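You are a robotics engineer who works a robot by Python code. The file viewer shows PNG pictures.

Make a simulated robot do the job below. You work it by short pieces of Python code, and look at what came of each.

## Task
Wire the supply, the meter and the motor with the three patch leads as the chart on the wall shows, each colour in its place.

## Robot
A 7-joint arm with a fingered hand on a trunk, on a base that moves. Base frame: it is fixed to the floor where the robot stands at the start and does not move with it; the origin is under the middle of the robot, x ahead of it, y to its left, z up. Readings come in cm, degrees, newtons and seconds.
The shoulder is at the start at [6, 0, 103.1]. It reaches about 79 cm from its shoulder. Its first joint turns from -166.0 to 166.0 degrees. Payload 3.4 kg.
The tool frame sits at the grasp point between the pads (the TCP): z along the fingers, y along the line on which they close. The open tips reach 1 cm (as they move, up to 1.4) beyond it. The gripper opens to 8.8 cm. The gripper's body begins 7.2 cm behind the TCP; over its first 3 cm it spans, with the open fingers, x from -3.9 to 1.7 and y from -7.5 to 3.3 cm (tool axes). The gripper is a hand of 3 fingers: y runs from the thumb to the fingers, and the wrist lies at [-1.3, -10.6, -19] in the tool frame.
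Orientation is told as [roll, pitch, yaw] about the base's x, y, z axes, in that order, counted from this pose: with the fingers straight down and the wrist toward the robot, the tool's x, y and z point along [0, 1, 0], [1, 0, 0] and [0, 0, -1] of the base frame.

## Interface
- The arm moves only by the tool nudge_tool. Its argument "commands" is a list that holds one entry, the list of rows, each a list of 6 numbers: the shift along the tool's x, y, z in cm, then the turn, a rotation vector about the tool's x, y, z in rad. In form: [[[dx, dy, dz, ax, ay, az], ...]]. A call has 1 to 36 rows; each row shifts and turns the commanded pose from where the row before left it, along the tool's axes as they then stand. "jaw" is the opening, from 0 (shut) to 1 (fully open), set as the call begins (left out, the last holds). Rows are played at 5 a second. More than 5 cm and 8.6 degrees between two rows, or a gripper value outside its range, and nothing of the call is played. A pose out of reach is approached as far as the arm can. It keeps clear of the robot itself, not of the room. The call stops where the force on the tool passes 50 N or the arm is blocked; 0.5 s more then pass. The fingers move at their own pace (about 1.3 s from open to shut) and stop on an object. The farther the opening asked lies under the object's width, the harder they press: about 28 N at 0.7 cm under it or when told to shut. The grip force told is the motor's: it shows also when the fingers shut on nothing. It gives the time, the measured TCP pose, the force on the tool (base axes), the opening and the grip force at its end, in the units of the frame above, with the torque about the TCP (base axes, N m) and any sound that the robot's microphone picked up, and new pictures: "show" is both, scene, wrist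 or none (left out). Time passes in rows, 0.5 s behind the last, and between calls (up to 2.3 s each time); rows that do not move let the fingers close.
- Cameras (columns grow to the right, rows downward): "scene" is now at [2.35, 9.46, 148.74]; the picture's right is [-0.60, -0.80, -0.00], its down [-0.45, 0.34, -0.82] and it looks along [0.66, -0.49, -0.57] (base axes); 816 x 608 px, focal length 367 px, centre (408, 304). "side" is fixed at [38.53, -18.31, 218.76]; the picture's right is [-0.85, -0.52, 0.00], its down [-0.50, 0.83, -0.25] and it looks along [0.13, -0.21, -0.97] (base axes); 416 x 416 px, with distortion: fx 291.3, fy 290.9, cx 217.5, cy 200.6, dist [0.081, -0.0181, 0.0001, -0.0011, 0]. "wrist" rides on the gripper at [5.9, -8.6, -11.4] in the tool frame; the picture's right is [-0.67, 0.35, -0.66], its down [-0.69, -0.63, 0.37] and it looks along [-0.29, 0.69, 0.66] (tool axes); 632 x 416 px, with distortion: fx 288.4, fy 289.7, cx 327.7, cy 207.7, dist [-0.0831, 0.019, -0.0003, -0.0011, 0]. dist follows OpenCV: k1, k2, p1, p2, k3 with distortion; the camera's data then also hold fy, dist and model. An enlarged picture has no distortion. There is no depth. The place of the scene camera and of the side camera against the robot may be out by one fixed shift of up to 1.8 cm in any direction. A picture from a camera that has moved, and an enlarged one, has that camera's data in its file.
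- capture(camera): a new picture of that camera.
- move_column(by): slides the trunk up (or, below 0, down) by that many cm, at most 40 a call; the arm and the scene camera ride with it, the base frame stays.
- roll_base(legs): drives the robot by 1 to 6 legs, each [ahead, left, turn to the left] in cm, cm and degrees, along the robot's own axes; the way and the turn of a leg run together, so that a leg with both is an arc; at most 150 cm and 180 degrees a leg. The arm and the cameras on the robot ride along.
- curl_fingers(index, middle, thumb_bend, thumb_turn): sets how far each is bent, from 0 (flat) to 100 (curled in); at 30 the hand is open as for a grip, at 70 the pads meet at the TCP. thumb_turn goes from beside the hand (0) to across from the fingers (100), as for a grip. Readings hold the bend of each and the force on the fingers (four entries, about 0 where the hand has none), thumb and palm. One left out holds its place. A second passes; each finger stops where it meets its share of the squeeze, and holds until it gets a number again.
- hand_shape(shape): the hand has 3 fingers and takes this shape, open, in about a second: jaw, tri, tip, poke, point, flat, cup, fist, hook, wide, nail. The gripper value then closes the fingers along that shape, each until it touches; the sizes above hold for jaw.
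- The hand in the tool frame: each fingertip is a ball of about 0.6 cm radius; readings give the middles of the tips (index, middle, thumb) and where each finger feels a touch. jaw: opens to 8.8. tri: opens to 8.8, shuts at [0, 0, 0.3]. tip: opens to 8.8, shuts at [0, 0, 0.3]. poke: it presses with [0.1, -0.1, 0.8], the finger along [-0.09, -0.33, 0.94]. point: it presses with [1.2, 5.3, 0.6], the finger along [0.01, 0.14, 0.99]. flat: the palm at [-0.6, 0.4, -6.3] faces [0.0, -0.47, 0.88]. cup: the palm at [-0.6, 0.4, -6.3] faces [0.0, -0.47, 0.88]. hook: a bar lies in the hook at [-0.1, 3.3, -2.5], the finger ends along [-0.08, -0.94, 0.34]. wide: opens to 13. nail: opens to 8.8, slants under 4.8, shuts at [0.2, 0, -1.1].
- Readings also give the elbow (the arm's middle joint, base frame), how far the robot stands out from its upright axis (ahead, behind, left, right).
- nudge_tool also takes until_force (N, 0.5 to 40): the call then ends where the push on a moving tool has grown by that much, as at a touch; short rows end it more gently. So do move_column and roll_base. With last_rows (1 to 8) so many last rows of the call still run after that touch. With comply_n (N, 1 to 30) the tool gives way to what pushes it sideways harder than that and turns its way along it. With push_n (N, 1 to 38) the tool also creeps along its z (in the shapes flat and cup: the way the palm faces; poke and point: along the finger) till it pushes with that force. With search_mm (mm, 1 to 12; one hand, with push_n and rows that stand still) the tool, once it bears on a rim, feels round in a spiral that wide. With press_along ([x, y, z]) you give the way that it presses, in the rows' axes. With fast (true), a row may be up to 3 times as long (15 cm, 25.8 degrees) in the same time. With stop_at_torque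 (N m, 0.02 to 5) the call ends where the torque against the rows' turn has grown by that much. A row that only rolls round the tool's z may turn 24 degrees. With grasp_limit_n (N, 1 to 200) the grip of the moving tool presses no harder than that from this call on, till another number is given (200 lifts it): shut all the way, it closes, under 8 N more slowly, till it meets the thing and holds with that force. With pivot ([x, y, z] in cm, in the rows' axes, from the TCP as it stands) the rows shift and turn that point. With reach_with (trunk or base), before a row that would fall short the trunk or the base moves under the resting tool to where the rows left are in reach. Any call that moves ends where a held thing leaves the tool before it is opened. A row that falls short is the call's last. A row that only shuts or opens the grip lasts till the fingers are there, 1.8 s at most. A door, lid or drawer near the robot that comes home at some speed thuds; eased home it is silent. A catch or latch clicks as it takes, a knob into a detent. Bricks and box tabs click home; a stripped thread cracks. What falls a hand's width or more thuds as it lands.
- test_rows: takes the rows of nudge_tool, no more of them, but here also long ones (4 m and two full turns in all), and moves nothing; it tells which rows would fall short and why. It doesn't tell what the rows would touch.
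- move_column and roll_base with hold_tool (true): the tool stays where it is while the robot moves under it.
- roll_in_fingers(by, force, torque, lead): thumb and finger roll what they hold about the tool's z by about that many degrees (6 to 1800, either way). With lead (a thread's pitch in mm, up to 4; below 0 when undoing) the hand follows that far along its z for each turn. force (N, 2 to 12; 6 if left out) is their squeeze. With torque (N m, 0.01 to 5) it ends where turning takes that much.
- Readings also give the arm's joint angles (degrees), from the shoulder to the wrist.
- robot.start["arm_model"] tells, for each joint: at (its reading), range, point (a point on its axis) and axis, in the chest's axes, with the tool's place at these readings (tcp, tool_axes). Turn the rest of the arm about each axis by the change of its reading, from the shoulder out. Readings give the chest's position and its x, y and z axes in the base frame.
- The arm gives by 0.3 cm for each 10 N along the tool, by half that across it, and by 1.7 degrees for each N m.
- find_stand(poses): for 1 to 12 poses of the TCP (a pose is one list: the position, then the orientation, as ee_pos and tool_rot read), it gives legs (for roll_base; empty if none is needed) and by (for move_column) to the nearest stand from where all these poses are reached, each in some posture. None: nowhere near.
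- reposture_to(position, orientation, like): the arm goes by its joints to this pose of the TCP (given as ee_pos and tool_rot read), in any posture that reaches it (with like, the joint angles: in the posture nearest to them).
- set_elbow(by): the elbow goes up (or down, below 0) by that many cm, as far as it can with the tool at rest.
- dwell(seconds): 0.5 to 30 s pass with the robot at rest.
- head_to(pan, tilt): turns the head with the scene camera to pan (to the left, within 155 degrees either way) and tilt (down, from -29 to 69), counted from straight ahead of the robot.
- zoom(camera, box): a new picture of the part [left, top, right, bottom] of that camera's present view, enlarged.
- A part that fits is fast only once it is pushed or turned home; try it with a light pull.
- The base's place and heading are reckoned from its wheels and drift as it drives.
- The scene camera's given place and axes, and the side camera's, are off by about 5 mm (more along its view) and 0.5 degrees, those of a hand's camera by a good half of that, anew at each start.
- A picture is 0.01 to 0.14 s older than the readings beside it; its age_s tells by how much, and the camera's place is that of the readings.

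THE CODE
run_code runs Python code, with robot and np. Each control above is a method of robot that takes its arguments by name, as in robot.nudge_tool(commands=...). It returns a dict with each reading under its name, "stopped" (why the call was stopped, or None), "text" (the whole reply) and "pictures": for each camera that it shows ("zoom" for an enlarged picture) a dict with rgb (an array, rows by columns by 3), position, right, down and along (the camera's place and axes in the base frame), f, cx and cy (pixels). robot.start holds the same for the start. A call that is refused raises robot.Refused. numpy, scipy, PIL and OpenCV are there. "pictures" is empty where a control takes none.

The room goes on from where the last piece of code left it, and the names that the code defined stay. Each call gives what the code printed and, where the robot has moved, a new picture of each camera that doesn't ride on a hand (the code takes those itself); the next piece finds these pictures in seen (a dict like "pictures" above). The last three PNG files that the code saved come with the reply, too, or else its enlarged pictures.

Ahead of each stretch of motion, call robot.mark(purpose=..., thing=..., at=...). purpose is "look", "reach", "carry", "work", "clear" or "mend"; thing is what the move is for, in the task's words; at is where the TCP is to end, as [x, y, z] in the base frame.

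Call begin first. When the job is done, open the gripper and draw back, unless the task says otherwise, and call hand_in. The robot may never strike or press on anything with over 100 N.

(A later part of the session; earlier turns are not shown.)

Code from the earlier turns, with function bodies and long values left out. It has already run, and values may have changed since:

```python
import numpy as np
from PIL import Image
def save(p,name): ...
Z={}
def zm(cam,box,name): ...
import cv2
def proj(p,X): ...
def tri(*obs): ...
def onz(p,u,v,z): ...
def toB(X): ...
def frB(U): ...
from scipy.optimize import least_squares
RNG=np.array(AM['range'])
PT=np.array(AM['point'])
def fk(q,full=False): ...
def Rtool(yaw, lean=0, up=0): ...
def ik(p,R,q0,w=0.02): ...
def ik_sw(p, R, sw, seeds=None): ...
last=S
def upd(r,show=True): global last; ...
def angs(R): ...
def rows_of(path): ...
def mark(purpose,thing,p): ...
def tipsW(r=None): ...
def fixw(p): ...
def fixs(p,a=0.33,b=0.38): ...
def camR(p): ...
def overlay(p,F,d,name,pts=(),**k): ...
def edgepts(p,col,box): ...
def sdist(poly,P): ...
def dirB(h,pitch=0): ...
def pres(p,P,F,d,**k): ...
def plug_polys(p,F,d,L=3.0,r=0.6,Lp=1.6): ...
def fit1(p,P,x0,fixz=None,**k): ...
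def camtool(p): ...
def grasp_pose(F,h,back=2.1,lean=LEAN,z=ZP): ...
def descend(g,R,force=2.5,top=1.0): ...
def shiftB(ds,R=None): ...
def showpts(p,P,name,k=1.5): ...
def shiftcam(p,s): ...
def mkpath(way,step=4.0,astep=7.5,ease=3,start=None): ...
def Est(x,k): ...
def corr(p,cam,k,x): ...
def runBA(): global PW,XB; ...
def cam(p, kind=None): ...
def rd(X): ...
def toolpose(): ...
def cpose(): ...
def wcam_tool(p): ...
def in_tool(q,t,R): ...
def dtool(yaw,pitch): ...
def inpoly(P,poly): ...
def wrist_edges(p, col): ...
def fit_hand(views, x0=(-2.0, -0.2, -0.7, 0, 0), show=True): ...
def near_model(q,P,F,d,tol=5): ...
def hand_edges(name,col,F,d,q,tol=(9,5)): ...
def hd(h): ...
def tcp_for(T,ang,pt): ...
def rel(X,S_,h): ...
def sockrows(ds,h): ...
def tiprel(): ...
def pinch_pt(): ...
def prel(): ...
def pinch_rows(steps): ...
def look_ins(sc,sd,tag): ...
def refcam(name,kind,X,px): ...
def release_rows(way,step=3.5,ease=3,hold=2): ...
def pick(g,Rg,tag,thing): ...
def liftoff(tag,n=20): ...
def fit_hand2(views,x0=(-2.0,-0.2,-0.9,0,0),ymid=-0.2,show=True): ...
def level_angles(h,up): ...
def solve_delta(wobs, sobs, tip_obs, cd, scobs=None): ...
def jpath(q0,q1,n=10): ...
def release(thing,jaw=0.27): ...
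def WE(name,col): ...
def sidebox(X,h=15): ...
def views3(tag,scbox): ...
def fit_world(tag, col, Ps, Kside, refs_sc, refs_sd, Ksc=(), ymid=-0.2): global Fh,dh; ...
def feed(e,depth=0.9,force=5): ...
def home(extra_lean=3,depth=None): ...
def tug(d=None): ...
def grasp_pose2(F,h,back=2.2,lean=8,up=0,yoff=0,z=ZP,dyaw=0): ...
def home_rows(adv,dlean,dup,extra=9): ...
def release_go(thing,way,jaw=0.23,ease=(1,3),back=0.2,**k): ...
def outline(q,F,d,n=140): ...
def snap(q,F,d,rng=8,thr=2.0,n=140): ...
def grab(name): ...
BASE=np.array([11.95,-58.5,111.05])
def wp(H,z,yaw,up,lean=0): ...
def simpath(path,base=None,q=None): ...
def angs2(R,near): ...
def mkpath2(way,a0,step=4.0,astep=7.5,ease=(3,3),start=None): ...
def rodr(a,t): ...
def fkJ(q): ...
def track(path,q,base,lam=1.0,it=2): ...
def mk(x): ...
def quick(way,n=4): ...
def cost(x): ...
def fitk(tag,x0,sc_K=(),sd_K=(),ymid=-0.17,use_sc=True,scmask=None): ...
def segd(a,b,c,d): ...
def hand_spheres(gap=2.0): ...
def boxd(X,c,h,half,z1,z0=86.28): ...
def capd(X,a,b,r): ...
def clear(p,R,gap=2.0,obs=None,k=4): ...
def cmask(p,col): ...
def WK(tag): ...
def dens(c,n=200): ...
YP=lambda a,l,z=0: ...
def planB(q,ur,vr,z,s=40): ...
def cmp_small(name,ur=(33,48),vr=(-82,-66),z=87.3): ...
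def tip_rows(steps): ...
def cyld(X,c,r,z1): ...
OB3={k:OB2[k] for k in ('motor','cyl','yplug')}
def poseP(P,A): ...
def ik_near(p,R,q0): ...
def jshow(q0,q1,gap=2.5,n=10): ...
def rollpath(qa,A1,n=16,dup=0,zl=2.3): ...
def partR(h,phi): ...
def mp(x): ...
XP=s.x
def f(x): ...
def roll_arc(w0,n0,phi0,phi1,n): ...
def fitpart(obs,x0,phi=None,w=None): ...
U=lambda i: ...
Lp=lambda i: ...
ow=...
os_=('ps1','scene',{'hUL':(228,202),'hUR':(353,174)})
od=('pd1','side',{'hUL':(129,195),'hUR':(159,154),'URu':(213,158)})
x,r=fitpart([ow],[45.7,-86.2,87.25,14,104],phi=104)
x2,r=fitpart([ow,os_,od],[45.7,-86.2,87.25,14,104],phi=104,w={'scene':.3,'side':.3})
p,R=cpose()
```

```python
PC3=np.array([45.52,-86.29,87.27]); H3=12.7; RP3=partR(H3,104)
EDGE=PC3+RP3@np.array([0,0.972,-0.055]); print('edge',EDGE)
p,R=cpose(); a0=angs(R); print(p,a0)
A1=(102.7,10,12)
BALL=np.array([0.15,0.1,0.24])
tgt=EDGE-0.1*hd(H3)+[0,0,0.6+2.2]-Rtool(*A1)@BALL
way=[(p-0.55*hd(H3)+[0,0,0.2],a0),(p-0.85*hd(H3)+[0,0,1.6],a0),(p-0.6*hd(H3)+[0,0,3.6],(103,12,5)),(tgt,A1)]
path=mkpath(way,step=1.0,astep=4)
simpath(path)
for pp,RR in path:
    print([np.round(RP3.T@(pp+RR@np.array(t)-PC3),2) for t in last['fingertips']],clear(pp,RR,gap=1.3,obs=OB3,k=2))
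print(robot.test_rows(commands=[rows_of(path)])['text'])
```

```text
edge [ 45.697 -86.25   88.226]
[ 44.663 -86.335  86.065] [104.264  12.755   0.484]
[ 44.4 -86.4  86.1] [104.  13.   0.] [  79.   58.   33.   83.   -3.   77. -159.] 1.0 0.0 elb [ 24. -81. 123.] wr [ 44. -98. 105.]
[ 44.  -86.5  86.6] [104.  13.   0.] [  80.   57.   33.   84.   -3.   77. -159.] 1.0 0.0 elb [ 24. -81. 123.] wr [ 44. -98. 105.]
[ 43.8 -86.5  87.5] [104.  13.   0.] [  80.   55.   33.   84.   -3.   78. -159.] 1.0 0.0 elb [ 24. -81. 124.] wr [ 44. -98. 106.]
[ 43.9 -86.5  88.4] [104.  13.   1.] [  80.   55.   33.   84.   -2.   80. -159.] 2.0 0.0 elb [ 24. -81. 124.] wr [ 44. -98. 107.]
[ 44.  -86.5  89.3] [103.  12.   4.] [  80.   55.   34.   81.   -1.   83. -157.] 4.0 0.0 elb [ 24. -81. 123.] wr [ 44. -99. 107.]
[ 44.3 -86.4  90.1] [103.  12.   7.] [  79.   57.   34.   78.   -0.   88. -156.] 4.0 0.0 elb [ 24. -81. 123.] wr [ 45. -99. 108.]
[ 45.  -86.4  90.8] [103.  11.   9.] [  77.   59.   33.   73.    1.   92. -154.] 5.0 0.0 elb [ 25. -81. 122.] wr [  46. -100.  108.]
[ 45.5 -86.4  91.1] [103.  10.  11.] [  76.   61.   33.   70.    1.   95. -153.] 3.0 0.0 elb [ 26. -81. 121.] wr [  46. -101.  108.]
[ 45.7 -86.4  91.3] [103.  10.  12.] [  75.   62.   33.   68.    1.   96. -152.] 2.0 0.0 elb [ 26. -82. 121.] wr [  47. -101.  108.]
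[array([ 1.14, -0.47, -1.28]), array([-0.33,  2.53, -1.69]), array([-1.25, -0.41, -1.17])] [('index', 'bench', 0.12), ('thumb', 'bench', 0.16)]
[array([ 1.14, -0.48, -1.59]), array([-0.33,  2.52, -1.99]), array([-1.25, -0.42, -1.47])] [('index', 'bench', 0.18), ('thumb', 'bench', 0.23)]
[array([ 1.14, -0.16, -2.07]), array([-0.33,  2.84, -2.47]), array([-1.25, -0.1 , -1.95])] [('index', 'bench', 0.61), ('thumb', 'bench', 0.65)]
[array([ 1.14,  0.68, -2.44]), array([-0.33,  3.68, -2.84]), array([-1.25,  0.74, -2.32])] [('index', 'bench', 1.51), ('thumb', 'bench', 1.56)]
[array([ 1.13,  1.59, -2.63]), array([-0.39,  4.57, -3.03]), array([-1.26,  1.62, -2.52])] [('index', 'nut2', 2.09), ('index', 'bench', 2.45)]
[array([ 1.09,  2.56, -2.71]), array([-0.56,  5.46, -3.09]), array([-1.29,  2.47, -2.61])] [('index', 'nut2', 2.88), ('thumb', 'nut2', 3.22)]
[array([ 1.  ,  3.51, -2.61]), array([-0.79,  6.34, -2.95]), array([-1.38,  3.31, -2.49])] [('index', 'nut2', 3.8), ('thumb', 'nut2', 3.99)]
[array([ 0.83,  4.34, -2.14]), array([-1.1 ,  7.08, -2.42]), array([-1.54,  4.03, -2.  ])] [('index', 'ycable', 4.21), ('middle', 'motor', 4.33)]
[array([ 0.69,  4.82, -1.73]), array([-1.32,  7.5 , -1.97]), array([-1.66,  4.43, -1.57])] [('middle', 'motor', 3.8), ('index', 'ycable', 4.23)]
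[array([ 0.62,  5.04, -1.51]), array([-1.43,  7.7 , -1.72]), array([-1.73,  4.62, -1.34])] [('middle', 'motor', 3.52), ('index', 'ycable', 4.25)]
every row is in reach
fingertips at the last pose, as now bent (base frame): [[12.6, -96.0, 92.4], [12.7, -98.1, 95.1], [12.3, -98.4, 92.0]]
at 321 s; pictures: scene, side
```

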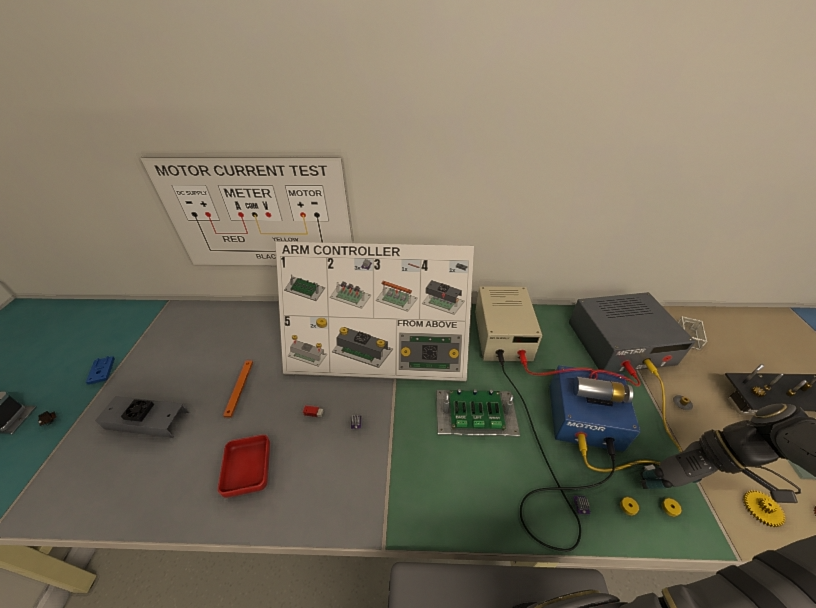

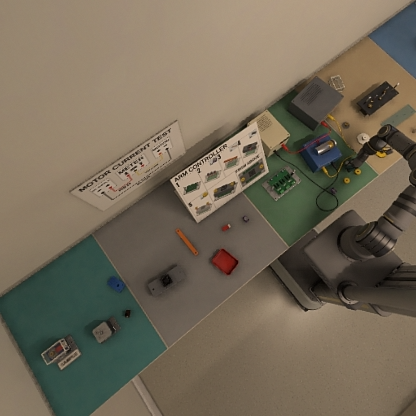

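```python
mark('mend','tipped driver board',tgt)
r=upd(robot.nudge_tool(commands=[rows_of(path)]))
r=upd(robot.hand_shape(shape='poke')); print(r['text'])
w=robot.capture(camera='wrist')['pictures']['wrist']; save(w,'w0.png')
Z1=zm('wrist',[215,200,375,320],'pw2')
Z2=zm('scene',[615,440,695,500],'ps2')
```

```text
t 323.3 stop None | B [ 45.655 -86.407  91.39 ] xaxis [-0.968 -0.184 -0.168] zaxis [ 0.121  0.243 -0.962] | F(B) [ 0.198 -0.247 -0.5  ] gap 0.94 gf 5.4
   q [74.5, 61.5, 33.5, 68.3, 1.3, 96.4, -151.8] elb [ 26.165 -81.74  120.96 ] chest [ 11.824 -58.566 110.83 ] -0.5101121309164824
t 324.9 stop None | B [ 45.692 -86.394  91.37 ] xaxis [-0.968 -0.184 -0.17 ] zaxis [ 0.122  0.243 -0.962] | F(B) [-0.143 -0.479  0.7  ] gap 0.0 gf 0.0
   q [74.5, 61.5, 33.6, 68.2, 1.3, 96.4, -151.8] elb [ 26.165 -81.74  120.96 ] chest [ 11.824 -58.566 110.83 ] -0.5101121309164824
t: 324.9
ee_pos: [12.88, -96.88, 91.37]
tool_rot: [-10.0, -12.3, 82.6]
force: [-0.3, -0.4, 0.7]
wrist_torque: [-0.03, 0.01, 0.03]
finger_gap: 0.0
grasp_force: 0.0
shape: poke
bend: [69.0, 91.0, 100.0, 92.0]
finger forces: [0.0, 0.0, 0.1, 0.0, 0.0, 0.0]
fingertips: [[0.22, 0.39, 0.45], [-0.74, -0.32, -3.72], [0.91, 0.21, -3.23]]
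joint angles: [74.5, 61.5, 33.6, 68.2, 1.3, 96.4, -151.8]
elbow: [-3.82, -85.74, 120.96]
trunk travel left (down, up): [-58.2, 0.8]
robot x, y, heading: [-8.78, -59.26, -20.9]
stands out: [40.5, 27.6, 27.2, 47.7]
chest position: [-9.23, -59.03, 110.83]
chest axes: [[0.9348, -0.3553, 0.0004], [0.3553, 0.9348, 0.0003], [-0.0005, -0.0002, 1.0]]
head pan, tilt: [1.9, 42.1]
at 325 s; pictures: scene, side, w0.png, pw2.png, ps2.png
```

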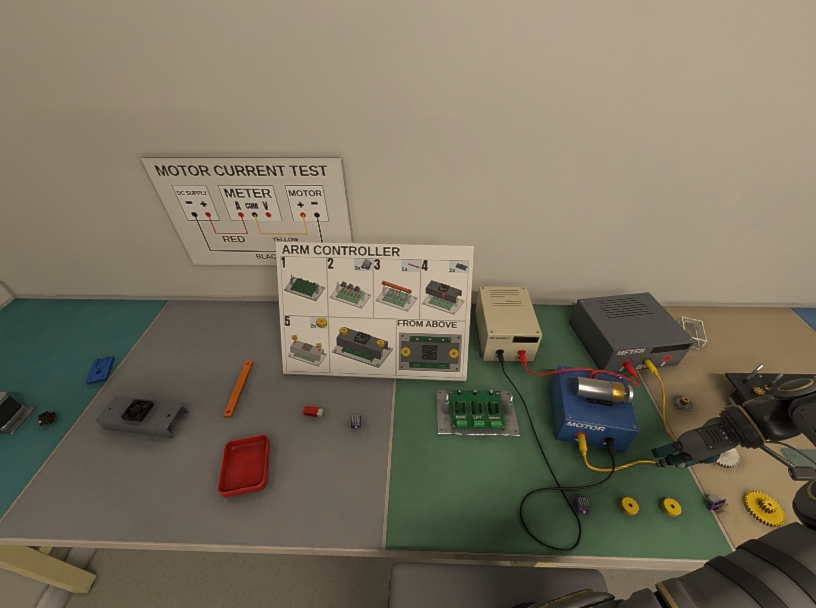

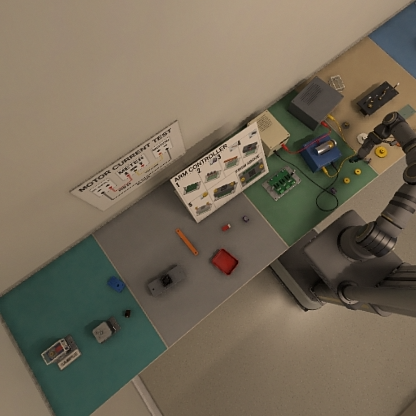

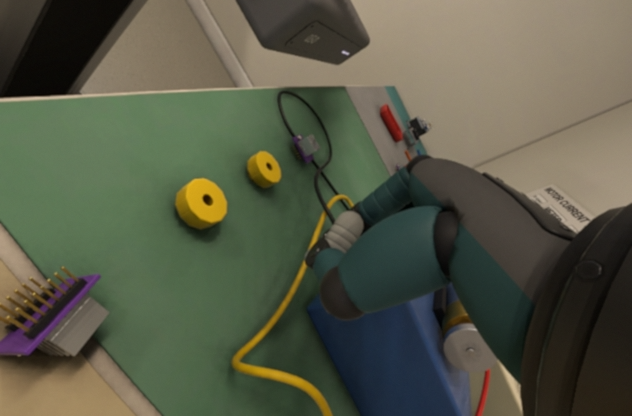

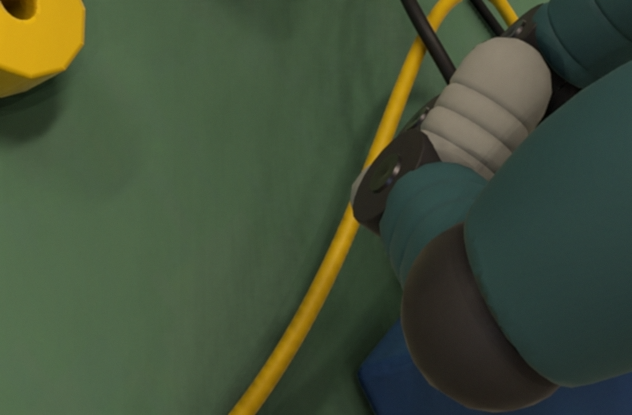

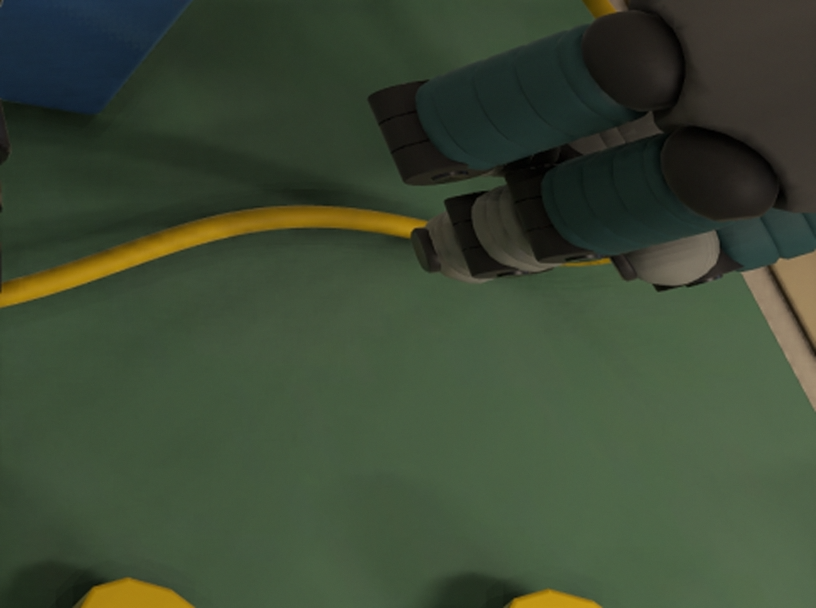

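```python
Z1=zm('wrist',[0,250,165,358],'pw3')
Z2=zm('scene',[695,487,739,520],'ps3')
Z3=zm('side',[352,146,382,176],'pd3')
```

```text
at 325 s; pictures: pw3.png, ps3.png, pd3.png
```

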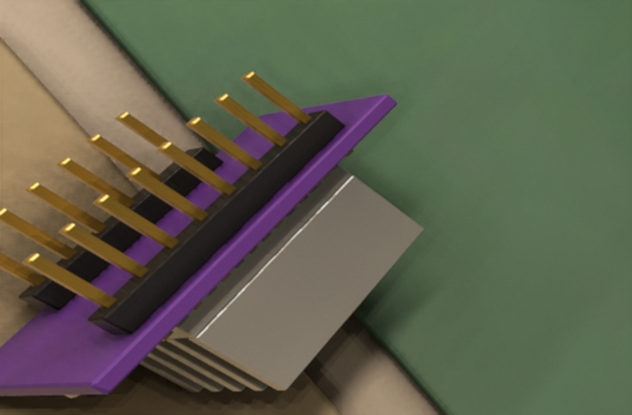

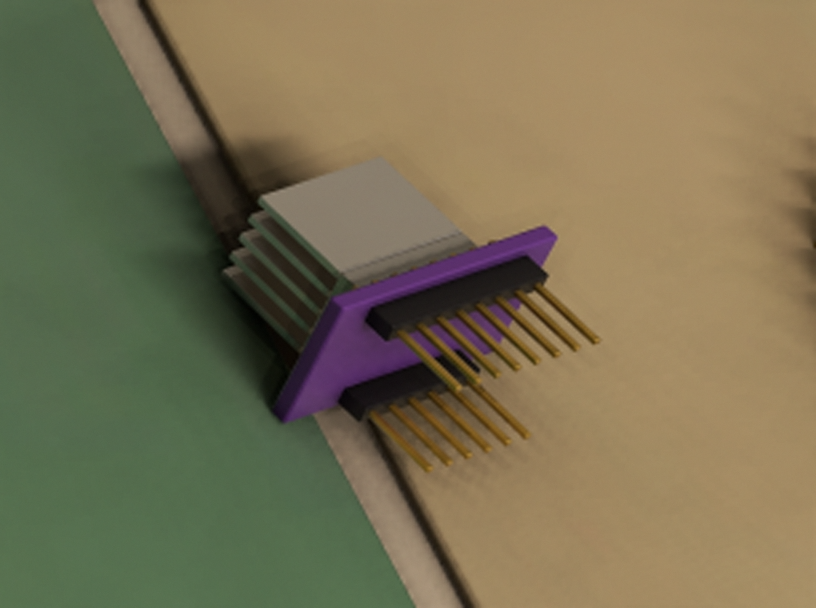

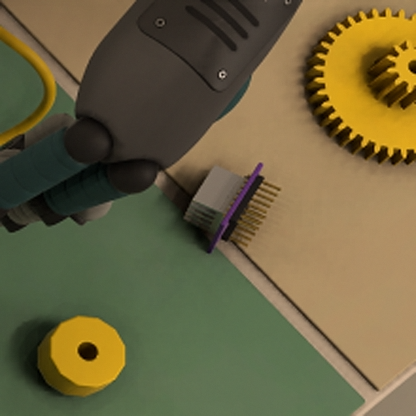

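```python
ow=('pw3','wrist',{U(1):(249,75),U(2):(223,98),U(3):(195,122),U(4):(166,147),U(5):(135,173),U(6):(103,200),U(7):(69,229),U(8):(32,259),Lp(1):(123,117),Lp(2):(96,139),Lp(3):(66,162),Lp(4):(35,187),'hUL':(424,229),'hUR':(283,391),'URu':(92,384),'ULu':(386,95)})
os_=('ps3','scene',{'hUL':(260,200),'hUR':(379,157),'ULu':(342,304),'URu':(556,235),'LLu':(284,421),U(1):(459,386),U(8):(598,339),Lp(1):(428,468),Lp(6):(526,435)})
od=('pd3','side',{'URu':(263,164),'ULu':(222,225)})
x,r=fitpart([ow],[41,-94,87.25,14,104]); print(x,r)
x2,r=fitpart([ow,os_],[41,-94,87.25,14,104],w={'scene':.3,'side':.3}); print(x2,r)
x3,r=fitpart([os_],[41,-94,87.25,14,104]); print(x3,r)
Z2=zm('scene',[640,400,816,560],'ps4')
Z3=zm('side',[320,100,416,196],'pd4')
```

```text
[ 40.503 -94.742  87.216  15.974 104.048] [ 0.    0.01 -0.01  0.01 -0.    0.   -0.01 -0.   -0.   -0.   -0.01 -0.   -0.01 -0.    0.    0.    0.02 -0.02  0.   -0.01  0.   -0.   -0.   -0.   -0.01 -0.01  0.01 -0.01
  0.01  0.02  0.01  0.02  0.  ]
[ 40.503 -94.752  87.25   15.983 104.094] [ 0.    0.01 -0.    0.   -0.   -0.   -0.01 -0.01 -0.01 -0.01 -0.01 -0.   -0.01 -0.   -0.    0.    0.02 -0.02 -0.   -0.01 -0.   -0.   -0.01 -0.01 -0.   -0.01  0.01 -0.01
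  0.01  0.03  0.02  0.02 -0.01 -0.02  0.   -0.01 -0.    0.01 -0.01 -0.01 -0.01 -0.01 -0.01 -0.   -0.02 -0.   -0.   -0.01 -0.   -0.01  0.  ]
[ 40.408 -94.595  87.467  15.939 104.433] [-0.02 -0.04  0.02  0.    0.01  0.04 -0.   -0.    0.   -0.01 -0.03  0.01 -0.03  0.    0.02  0.    0.02 -0.01  0.  ]
at 325 s; pictures: ps4.png, pd4.png
```

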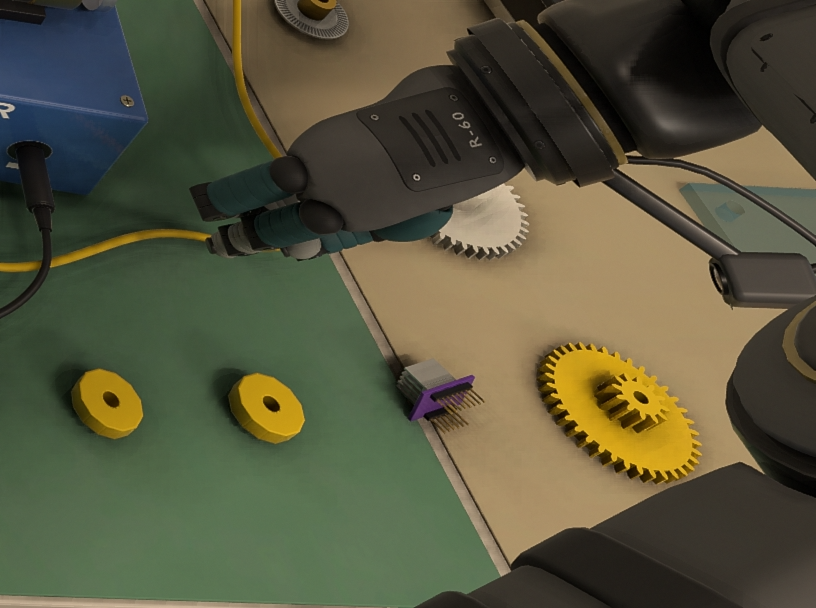

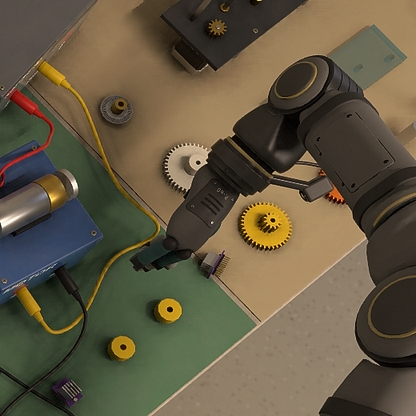

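```python
print(RNG.T, PT[1], BASE)
PC4=np.array([40.50,-94.75,87.24]); H4=16.0; RP4=partR(H4,104)
TIP=np.array([0.1,0,0.3])
GP=np.array([0,0.2,0.8])
P0=PC4+RP4@GP; print(P0)
PF=np.array([44.8,-86.66,87.24]); P1=PF+partR(44.5,0)@GP; print(P1)
def tryp(P,A,sws=(0,20,40,60,80)):
    R=Rtool(*A)
    for sw in sws:
        for q in ik_sw(P-R@TIP-BASE,R,sw,seeds=[[60+sw*.5,55,sw,70,0,80,c] for c in (-150,140)]):
            Pj=fk(q,True)[2]+BASE
            print(A,'sw',sw,q.round(0),'elb',Pj[3].round(0),'wr',Pj[5].round(0))
for A in [(106,-45,0),(106,-55,0)]: tryp(P0,A)
for A in [(134,45,0),(120,40,0),(105,40,0),(90,40,0),(75,40,0)]: tryp(P1,A)
```

```text
[[-164.  -84. -147.    2. -164. -115. -172.]
 [ 164.  118.  147.  147.  164.  115.  172.]] [6.11 0.01 0.03] [ 11.95 -58.5  111.05]
[ 41.293 -94.523  87.241]
[ 44.657 -86.8    88.04 ]
(134, 45, 0) sw 0 [ 61.  64.   0.  65.  24. 102. 143.] elb [ 30. -80. 120.] wr [  43. -103.  103.]
(134, 45, 0) sw 20 [ 74.  66.  22.  65.   8.  99. 153.] elb [ 26. -82. 119.] wr [  43. -103.  103.]
(134, 45, 0) sw 40 [ 84.  72.  42.  65.  -8.  99. 163.] elb [ 23. -84. 117.] wr [  43. -103.  103.]
(134, 45, 0) sw 60 [ 91.  81.  59.  65. -23. 102. 172.] elb [ 20. -85. 114.] wr [  43. -103.  103.]
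(120, 40, 0) sw 0 [ 63.  56.   0.  77.  29.  92. 152.] elb [ 29. -79. 123.] wr [  40. -102.  104.]
(120, 40, 0) sw 20 [ 78.  59.  23.  77.  12.  88. 163.] elb [ 24. -82. 122.] wr [  40. -102.  104.]
(120, 40, 0) sw 80 [ 104.   90.   77.   77.  -37.   95. -165.] elb [ 15. -85. 110.] wr [  40. -102.  104.]
(105, 40, 0) sw 0 [ 66.  51.   0.  88.  37.  83. 156.] elb [ 27. -79. 125.] wr [  36. -100.  104.]
(105, 40, 0) sw 20 [ 85.  54.  25.  88.  20.  77. 167.] elb [ 22. -81. 124.] wr [  36. -100.  104.]
(105, 40, 0) sw 60 [ 108.   75.   62.   88.  -18.   76. -167.] elb [ 13. -84. 116.] wr [  36. -100.  104.]
(105, 40, 0) sw 80 [ 113.   89.   77.   88.  -35.   82. -155.] elb [ 11. -84. 111.] wr [  36. -100.  104.]
(90, 40, 0) sw 0 [ 69.  45.   0.  99.  47.  74. 158.] elb [ 26. -78. 127.] wr [ 33. -97. 104.]
(90, 40, 0) sw 20 [ 90.  49.  27.  99.  28.  65. 170.] elb [ 19. -80. 126.] wr [ 33. -97. 104.]
(90, 40, 0) sw 60 [ 116.   72.   63.   99.  -15.   62. -159.] elb [ 10. -82. 117.] wr [ 33. -97. 104.]
(90, 40, 0) sw 80 [ 122.   88.   76.   99.  -35.   68. -146.] elb [  7. -82. 111.] wr [ 33. -97. 104.]
(75, 40, 0) sw 0 [ 70.  40.   0. 110.  58.  65. 158.] elb [ 25. -77. 129.] wr [ 31. -94. 104.]
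(75, 40, 0) sw 20 [ 96.  44.  29. 110.  39.  53. 170.] elb [ 18. -79. 128.] wr [ 31. -94. 104.]
(75, 40, 0) sw 40 [ 114.   56.   50.  110.   13.   47. -172.] elb [ 11. -80. 124.] wr [ 31. -94. 104.]
(75, 40, 0) sw 60 [ 124.   70.   65.  110.  -14.   47. -152.] elb [  7. -81. 118.] wr [ 31. -94. 104.]
(75, 40, 0) sw 80 [ 130.   87.   76.  110.  -38.   53. -134.] elb [  4. -81. 112.] wr [ 31. -94. 104.]
at 325 s; pictures: none, as the robot has not moved
```

```python
def tryb(base,P,A,sws=(0,20,40)):
    R=Rtool(*A); base=np.array(base,float)
    for sw in sws:
        n=P-base; az=-np.degrees(np.arctan2(n[1],n[0]))
        for q in ik_sw(P-R@TIP-base,R,sw,seeds=[[az+sw*.7,45,sw,80,c5,70,c] for c5,c in ((0,-130),(-60,-100),(40,-160))]):
            Pj=fk(q,True)[2]+base
            print('  ',A,'sw',sw,q.round(0),'elb',Pj[3].round(0),'wr',Pj[5].round(0))
for bv in (-85,-100,-115):
    print('base',bv)
    tryb((11.95,bv,111.05),P0,(106,-52,0)); tryb((11.95,bv,111.05),P1,(134,44,0)); tryb((11.95,bv,111.05),P1,(125,42,0),sws=(20,40))
s=robot.capture(camera='side')['pictures']['side']; Z['sd']=s; c=cam('sd','side')
for u in (-20,12,40):
    print([proj(c,frB([u,v,0])).round(0) for v in (-86,-110,-130,-145)])
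Z3=zm('side',[270,130,416,276],'pd5')
```

```text
base -85
   (106, -52, 0) sw 0 [  20.   58.    0.   87.    7.   95. -111.] elb [ 41. -93. 122.] wr [  60. -100.   98.]
   (106, -52, 0) sw 20 [ 37.  61.  22.  87.  -8.  95. -98.] elb [ 38. -99. 121.] wr [  60. -100.   98.]
   (106, -52, 0) sw 40 [ 51.  69.  41.  87. -22.  98. -86.] elb [  36. -103.  118.] wr [  60. -100.   98.]
base -100
   (106, -52, 0) sw 0 [   0.   55.    0.   96.   24.   87. -102.] elb [  41. -100.  123.] wr [  60. -100.   98.]
   (106, -52, 0) sw 20 [ 19.  58.  23.  96.   8.  84. -89.] elb [  41. -107.  122.] wr [  60. -100.   98.]
   (106, -52, 0) sw 40 [ 34.  66.  42.  96.  -8.  84. -75.] elb [  40. -112.  119.] wr [  60. -100.   98.]
base -115
   (106, -52, 0) sw 0 [-20.  58.  -0.  88.  40.  86. -91.] elb [  41. -107.  122.] wr [  60. -100.   98.]
   (106, -52, 0) sw 20 [ -3.  61.  22.  88.  23.  79. -80.] elb [  42. -113.  121.] wr [  60. -100.   98.]
   (106, -52, 0) sw 40 [ 11.  69.  41.  88.   5.  76. -67.] elb [  43. -118.  118.] wr [  60. -100.   98.]
   (134, 44, 0) sw 0 [-26.  30.  -0. 134. -77. -50. -39.] elb [  33. -108.  132.] wr [  43. -103.  103.]
   (134, 44, 0) sw 20 [  9.  36.  34. 134. -85. -33. -43.] elb [  36. -116.  130.] wr [  43. -103.  103.]
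   (125, 42, 0) sw 20 [  8.  34.  36. 138. -66. -31. -51.] elb [  35. -115.  131.] wr [  41. -102.  103.]
   (125, 42, 0) sw 40 [ 29.  48.  56. 138. -57. -15. -72.] elb [  38. -122.  127.] wr [  41. -102.  103.]
[array([362., 277.]), array([386., 256.]), array([406., 239.]), array([420., 227.])]
[array([329., 242.]), array([353., 222.]), array([373., 206.]), array([387., 194.])]
[array([303., 213.]), array([327., 194.]), array([346., 178.]), array([360., 167.])]
at 325 s; pictures: pd5.png
```

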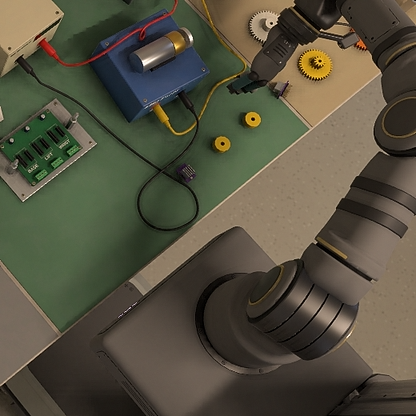

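```python
s0=robot.start['pictures']['side']['rgb']
Image.fromarray(cv2.resize(s0[110:300,260:416],None,fx=4,fy=4,interpolation=cv2.INTER_CUBIC)).save('s0.png')
Z2=zm('scene',[660,350,816,466],'ps5')
Z3=zm('side',[325,95,405,175],'pd6')
GP=np.array([0,0.2,0.85]); P0=PC4+RP4@GP; P1=PF+partR(44.5,0)@GP
def tway(P,A): return (np.array(P)-Rtool(*A)@TIP,A)
AS=(106,-54,0); AE=(132,42,0)
def simrun(base,sw,AE=AE,verbose=False):
    base=np.array(base,float); R=Rtool(*AS); n=P0-base; az=-np.degrees(np.arctan2(n[1],n[0]))
    qs=ik_sw(P0-R@TIP-base,R,sw,seeds=[[az+sw*.7,55,sw,80,0,80,-80]])
    if not qs: return None
    q=qs[0]; Q=[q]; E=[]
    way=[tway(P0+[0,0,2.5],(106,-50,0)),tway((P0+P1)/2+[0,0,4],((AE[0]+106)/2,-5,0)),tway(P1+[0,0,2],(AE[0],AE[1]-3,0)),tway(P1,AE)]
    path=mkpath(way,step=2,astep=7,start=(P0-R@TIP,R))
    for pp,RR in path[1:]:
        q,e=ik(pp-base,RR,q); Q.append(q); E.append(e)
        if verbose: Pj=fk(q,True)[2]+base; print(pp.round(1),angs(RR).round(0),q.round(0),round(e,2),'elb',Pj[3].round(0),'wr',Pj[5].round(0))
    Q=np.array(Q); return Q,max(E)
for base in [(11.95,-72,111),(11.95,-85,111),(11.95,-85,100),(5,-90,111),(5,-90,102),(5,-100,111),(5,-100,102)]:
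    for sw in (30,50,70):
        o=simrun(base,sw)
        if o: Q,e=o; print(base,sw,'err %.2f'%e,Q[0].round(0),Q[-1].round(0),'minq6',np.abs(Q[:,5]).min().round(0),'maxstep',np.abs(np.diff(Q,axis=0)).max().round(0))
```

```text
(11.95, -72, 111) 30 err 0.00 [  51.   75.   30.   63.  -28.  112. -104.] [ 103.   72.   65.  106.  -23.   77. -172.] minq6 77.0 maxstep 6.0
(11.95, -85, 111) 30 err 0.00 [ 44.  66.  32.  86. -15.  98. -91.] [  96.   62.   62.  128.  -12.   53. -170.] minq6 53.0 maxstep 6.0
(11.95, -85, 111) 50 err 0.00 [ 55.  75.  49.  86. -29. 102. -79.] [ 107.   88.   74.  128.  -42.   64. -145.] minq6 64.0 maxstep 7.0
(11.95, -85, 111) 70 err 0.00 [ 63.  88.  64.  86. -41. 109. -69.] [ 111.  109.   81.  128.  -59.   79. -132.] minq6 79.0 maxstep 7.0
(11.95, -85, 100) 30 err 0.00 [ 50.  51.  40.  92. -10. 108. -88.] [ 108.   42.   81.  130.    8.   66. -172.] minq6 66.0 maxstep 11.0
(11.95, -85, 100) 50 err 0.00 [ 62.  63.  60.  92. -21. 111. -74.] [ 109.   84.   95.  130.  -31.   74. -134.] minq6 74.0 maxstep 5.0
(5, -90, 111) 30 err 0.00 [ 29.  74.  30.  66.  -8. 105. -87.] [  78.   65.   62.  119.   -8.   47. -163.] minq6 47.0 maxstep 7.0
(5, -90, 111) 50 err 0.00 [ 39.  81.  48.  66. -23. 108. -77.] [  87.   87.   75.  119.  -39.   55. -140.] minq6 55.0 maxstep 6.0
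(5, -90, 111) 70 err 0.00 [ 45.  91.  65.  66. -37. 113. -68.] [  91.  107.   83.  119.  -58.   69. -126.] minq6 69.0 maxstep 7.0
(5, -90, 102) 30 err 0.00 [ 33.  61.  35.  73.  -4. 111. -83.] [  82.   45.   70.  121.   12.   57. -168.] minq6 57.0 maxstep 7.0
(5, -90, 102) 50 err 0.00 [ 43.  70.  54.  73. -17. 113. -72.] [  90.   79.   88.  121.  -29.   61. -134.] minq6 61.0 maxstep 6.0
(5, -100, 111) 30 err 0.00 [ 19.  72.  30.  70.   1.  98. -80.] [  64.   64.   63.  125.   -4.   31. -157.] minq6 31.0 maxstep 7.0
(5, -100, 111) 50 err 0.00 [ 29.  80.  49.  70. -15.  99. -69.] [  72.   82.   72.  125.  -39.   38. -129.] minq6 38.0 maxstep 6.0
(5, -100, 111) 70 err 0.00 [ 36.  90.  65.  70. -30. 103. -60.] [  77.  101.   79.  125.  -62.   51. -114.] minq6 51.0 maxstep 7.0
(5, -100, 102) 30 err 0.00 [ 23.  59.  35.  77.   4. 103. -75.] [  70.   42.   72.  127.   21.   42. -164.] minq6 42.0 maxstep 8.0
(5, -100, 102) 50 err 0.00 [ 34.  69.  55.  77.  -9. 104. -64.] [  76.   73.   87.  127.  -29.   44. -124.] minq6 44.0 maxstep 6.0
(5, -100, 102) 70 err 0.00 [ 40.  81.  71.  77. -23. 107. -52.] [  76.   95.   94.  127.  -54.   57. -106.] minq6 57.0 maxstep 5.0
at 325 s; pictures: s0.png, ps5.png, pd6.png
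```

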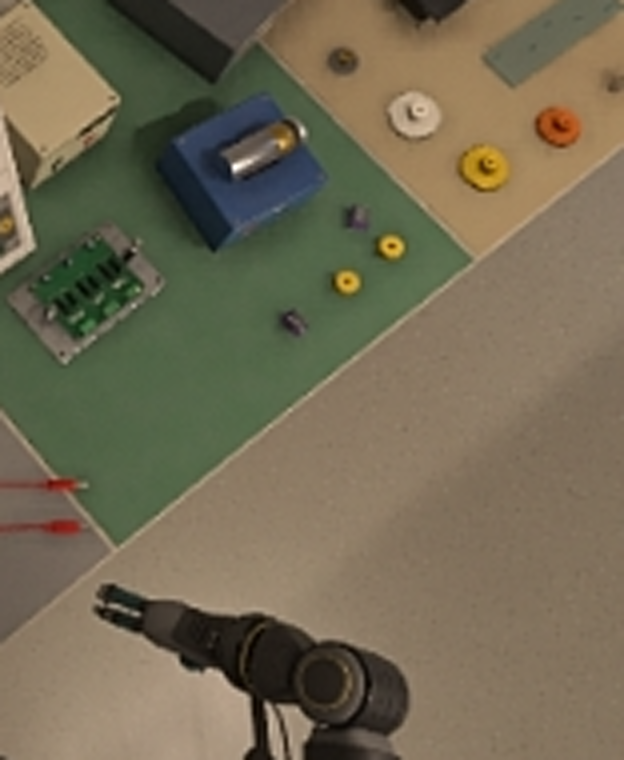

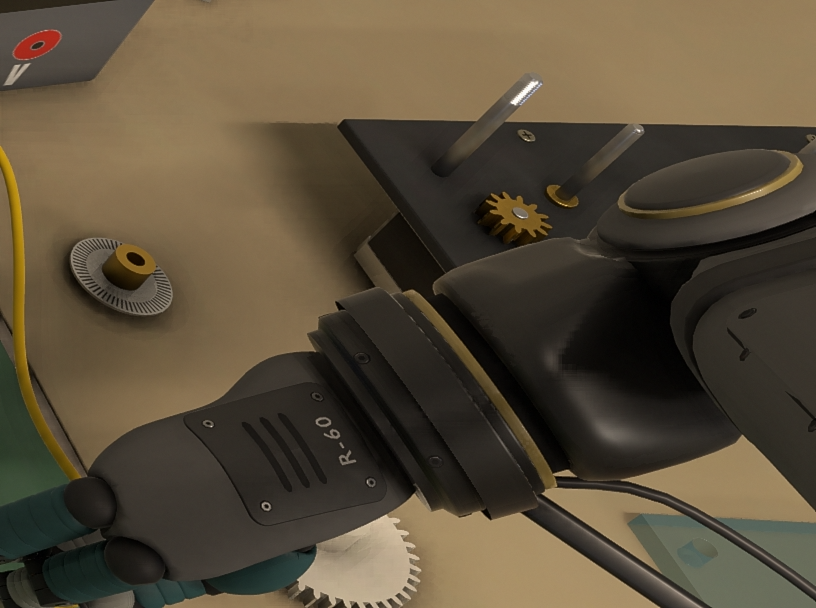

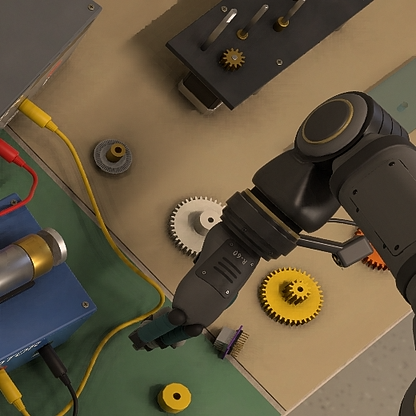

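```python
def T(*o): 
    X,e=tri(*[(cam(n,k),u,v) for n,k,u,v in o]); return toB(X).round(2),e
print('disc hub',T(('ps5','scene',134,258),('pd6','side',117,150)))
print('plate corner',T(('ps5','scene',343,120),('pd6','side',165,44)))
print('shaft',T(('ps5','scene',533,78),('pd6','side',232,12)))
print('brass gear',T(('ps5','scene',520,213),('pd6','side',235,58)))
print('ygear top',T(('ps4','scene',642,396),('pd6','side',301,288)))
c=cam('pd6','side')
for nm,uv,z in [('plate near',(228,108),90),('plate foot',(183,85),86.5),('plate foot2',(213,112),86.5),('wgear c',(203,226),86.8),('wgear rim',(168,226),86.8),('ygear c',(292,296),86.8),('ygear rim',(260,296),86.8),('ycable',(162,297),86.5),('ycable',(125,245),86.5),('ycable',(90,195),86.6)]:
    print(nm,toB(onz(c,*uv,z)).round(1))
# white gear hub height from its parallax against the gear's centre
for z in (87.5,88,88.5,89,89.5): print(z,toB(onz(c,211,219,z)).round(2),toB(onz(c,301,288,z)).round(2))
Z2=zm('scene',[770,440,816,490],'ps6')
Z3=zm('side',[378,128,402,152],'pd7')
```

```text
disc hub (array([ 60.88, -99.79,  88.01]), [0.02, 0.02])
plate corner (array([  65.54, -109.02,   91.04]), [0.11, 0.11])
shaft (array([  63.03, -111.22,   96.97]), [0.09, 0.09])
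brass gear (array([  60.27, -111.9 ,   92.29]), [0.0, 0.0])
ygear top (array([  40.35, -102.79,   88.32]), [0.02, 0.02])
plate near [  57.3 -109.5   90. ]
plate foot [  62.1 -110.7   86.5]
plate foot2 [  58.3 -110.9   86.5]
wgear c [  50.4 -101.4   86.8]
wgear rim [ 52.4 -98.8  86.8]
ygear c [  40.3 -102.7   86.8]
ygear rim [  42.1 -100.4   86.8]
ycable [ 47.7 -93.4  86.5]
ycable [ 53.6 -94.5  86.5]
ycable [ 59.3 -95.5  86.6]
87.5 [  50.4  -101.94   87.5 ] [  40.34 -103.42   87.5 ]
88 [  50.37 -101.57   88.  ] [  40.34 -103.05   88.  ]
88.5 [  50.34 -101.21   88.5 ] [  40.35 -102.68   88.5 ]
89 [  50.31 -100.84   89.  ] [  40.36 -102.3    89.  ]
89.5 [  50.27 -100.47   89.5 ] [  40.36 -101.93   89.5 ]
at 325 s; pictures: ps6.png, pd7.png
```

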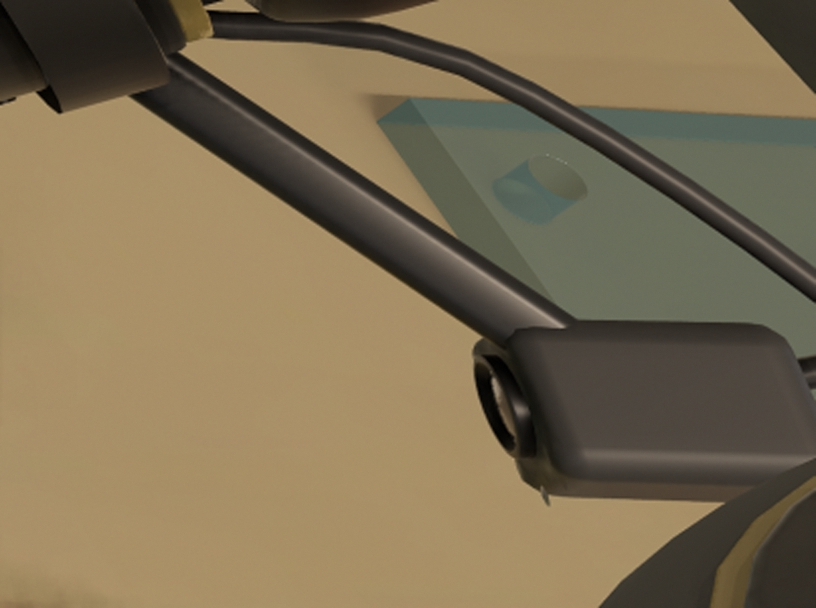

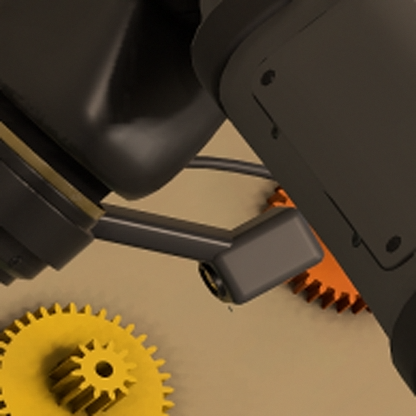

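```python
p,R=cpose()
mark('mend','tipped driver board',p)
r=upd(robot.roll_base(legs=[[0,-27,0]],hold_tool=True)); print(r['text'])
Z2=robot.capture(camera='scene')['pictures']['scene']; Z['sc6']=Z2
c=cam('sc6','scene'); print(proj(c,frB(PC4)),proj(c,frB(PF)))
```

```text
t 330.9 stop None | B [ 45.788 -86.134  91.27 ] xaxis [-0.967 -0.188 -0.17 ] zaxis [ 0.122  0.24  -0.963] | F(B) [-0.01   0.316  0.5  ] gap 0.0 gf 0.1
   q [73.0, 37.9, 50.1, 124.3, 18.7, 56.0, -143.1] elb [  25.434 -102.13   130.01 ] chest [ 11.729 -85.662 110.92 ] -0.272731944511051
t: 330.9
ee_pos: [13.06, -96.67, 91.27]
tool_rot: [-10.0, -12.1, 82.8]
force: [0.1, 0.3, 0.5]
wrist_torque: [0.03, 0.03, 0.0]
finger_gap: 0.0
grasp_force: 0.1
shape: poke
bend: [71.0, 93.0, 100.0, 100.0]
finger forces: [0.0, 0.1, 0.0, 0.0, 0.0, 0.0]
fingertips: [[0.2, 0.02, 0.24], [-0.67, -0.38, -3.82], [0.43, -0.33, -3.34]]
joint angles: [73.0, 37.9, 50.1, 124.3, 18.7, 56.0, -143.1]
elbow: [-11.58, -104.61, 130.01]
trunk travel left (down, up): [-58.2, 0.8]
robot x, y, heading: [-18.83, -84.47, -20.2]
stands out: [40.6, 27.6, 26.4, 27.7]
chest position: [-18.72, -84.41, 110.92]
chest axes: [[0.9362, -0.3514, 0.0004], [0.3514, 0.9362, -0.0003], [-0.0003, 0.0005, 1.0]]
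head pan, tilt: [1.9, 42.1]
[557.608 500.296] [506.153 473.916]
at 331 s; pictures: scene, side
```

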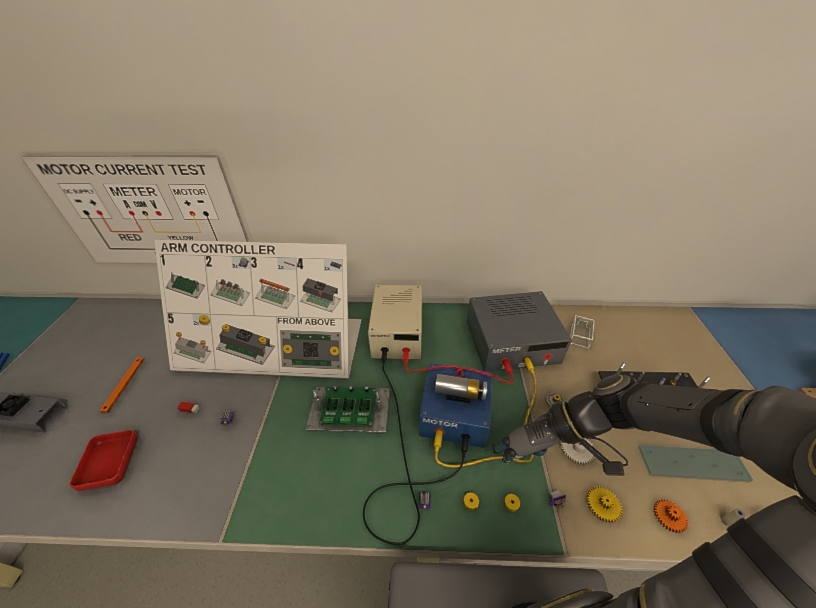

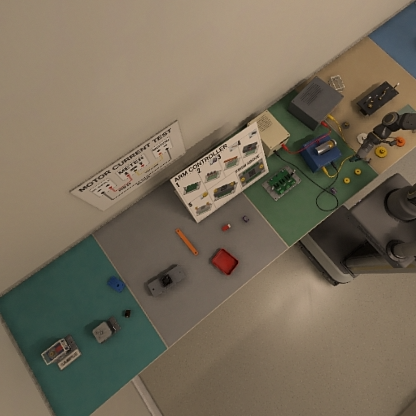

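```python
BASE=np.array([11.86,-85.6,111.14])
Z1=zm('wrist',[0,250,165,358],'pw7')
Z2=zm('scene',[538,485,578,515],'ps7')
Z3=zm('scene',[450,440,590,545],'ps8')
```

```text
at 331 s; pictures: pw7.png, ps7.png, ps8.png
```

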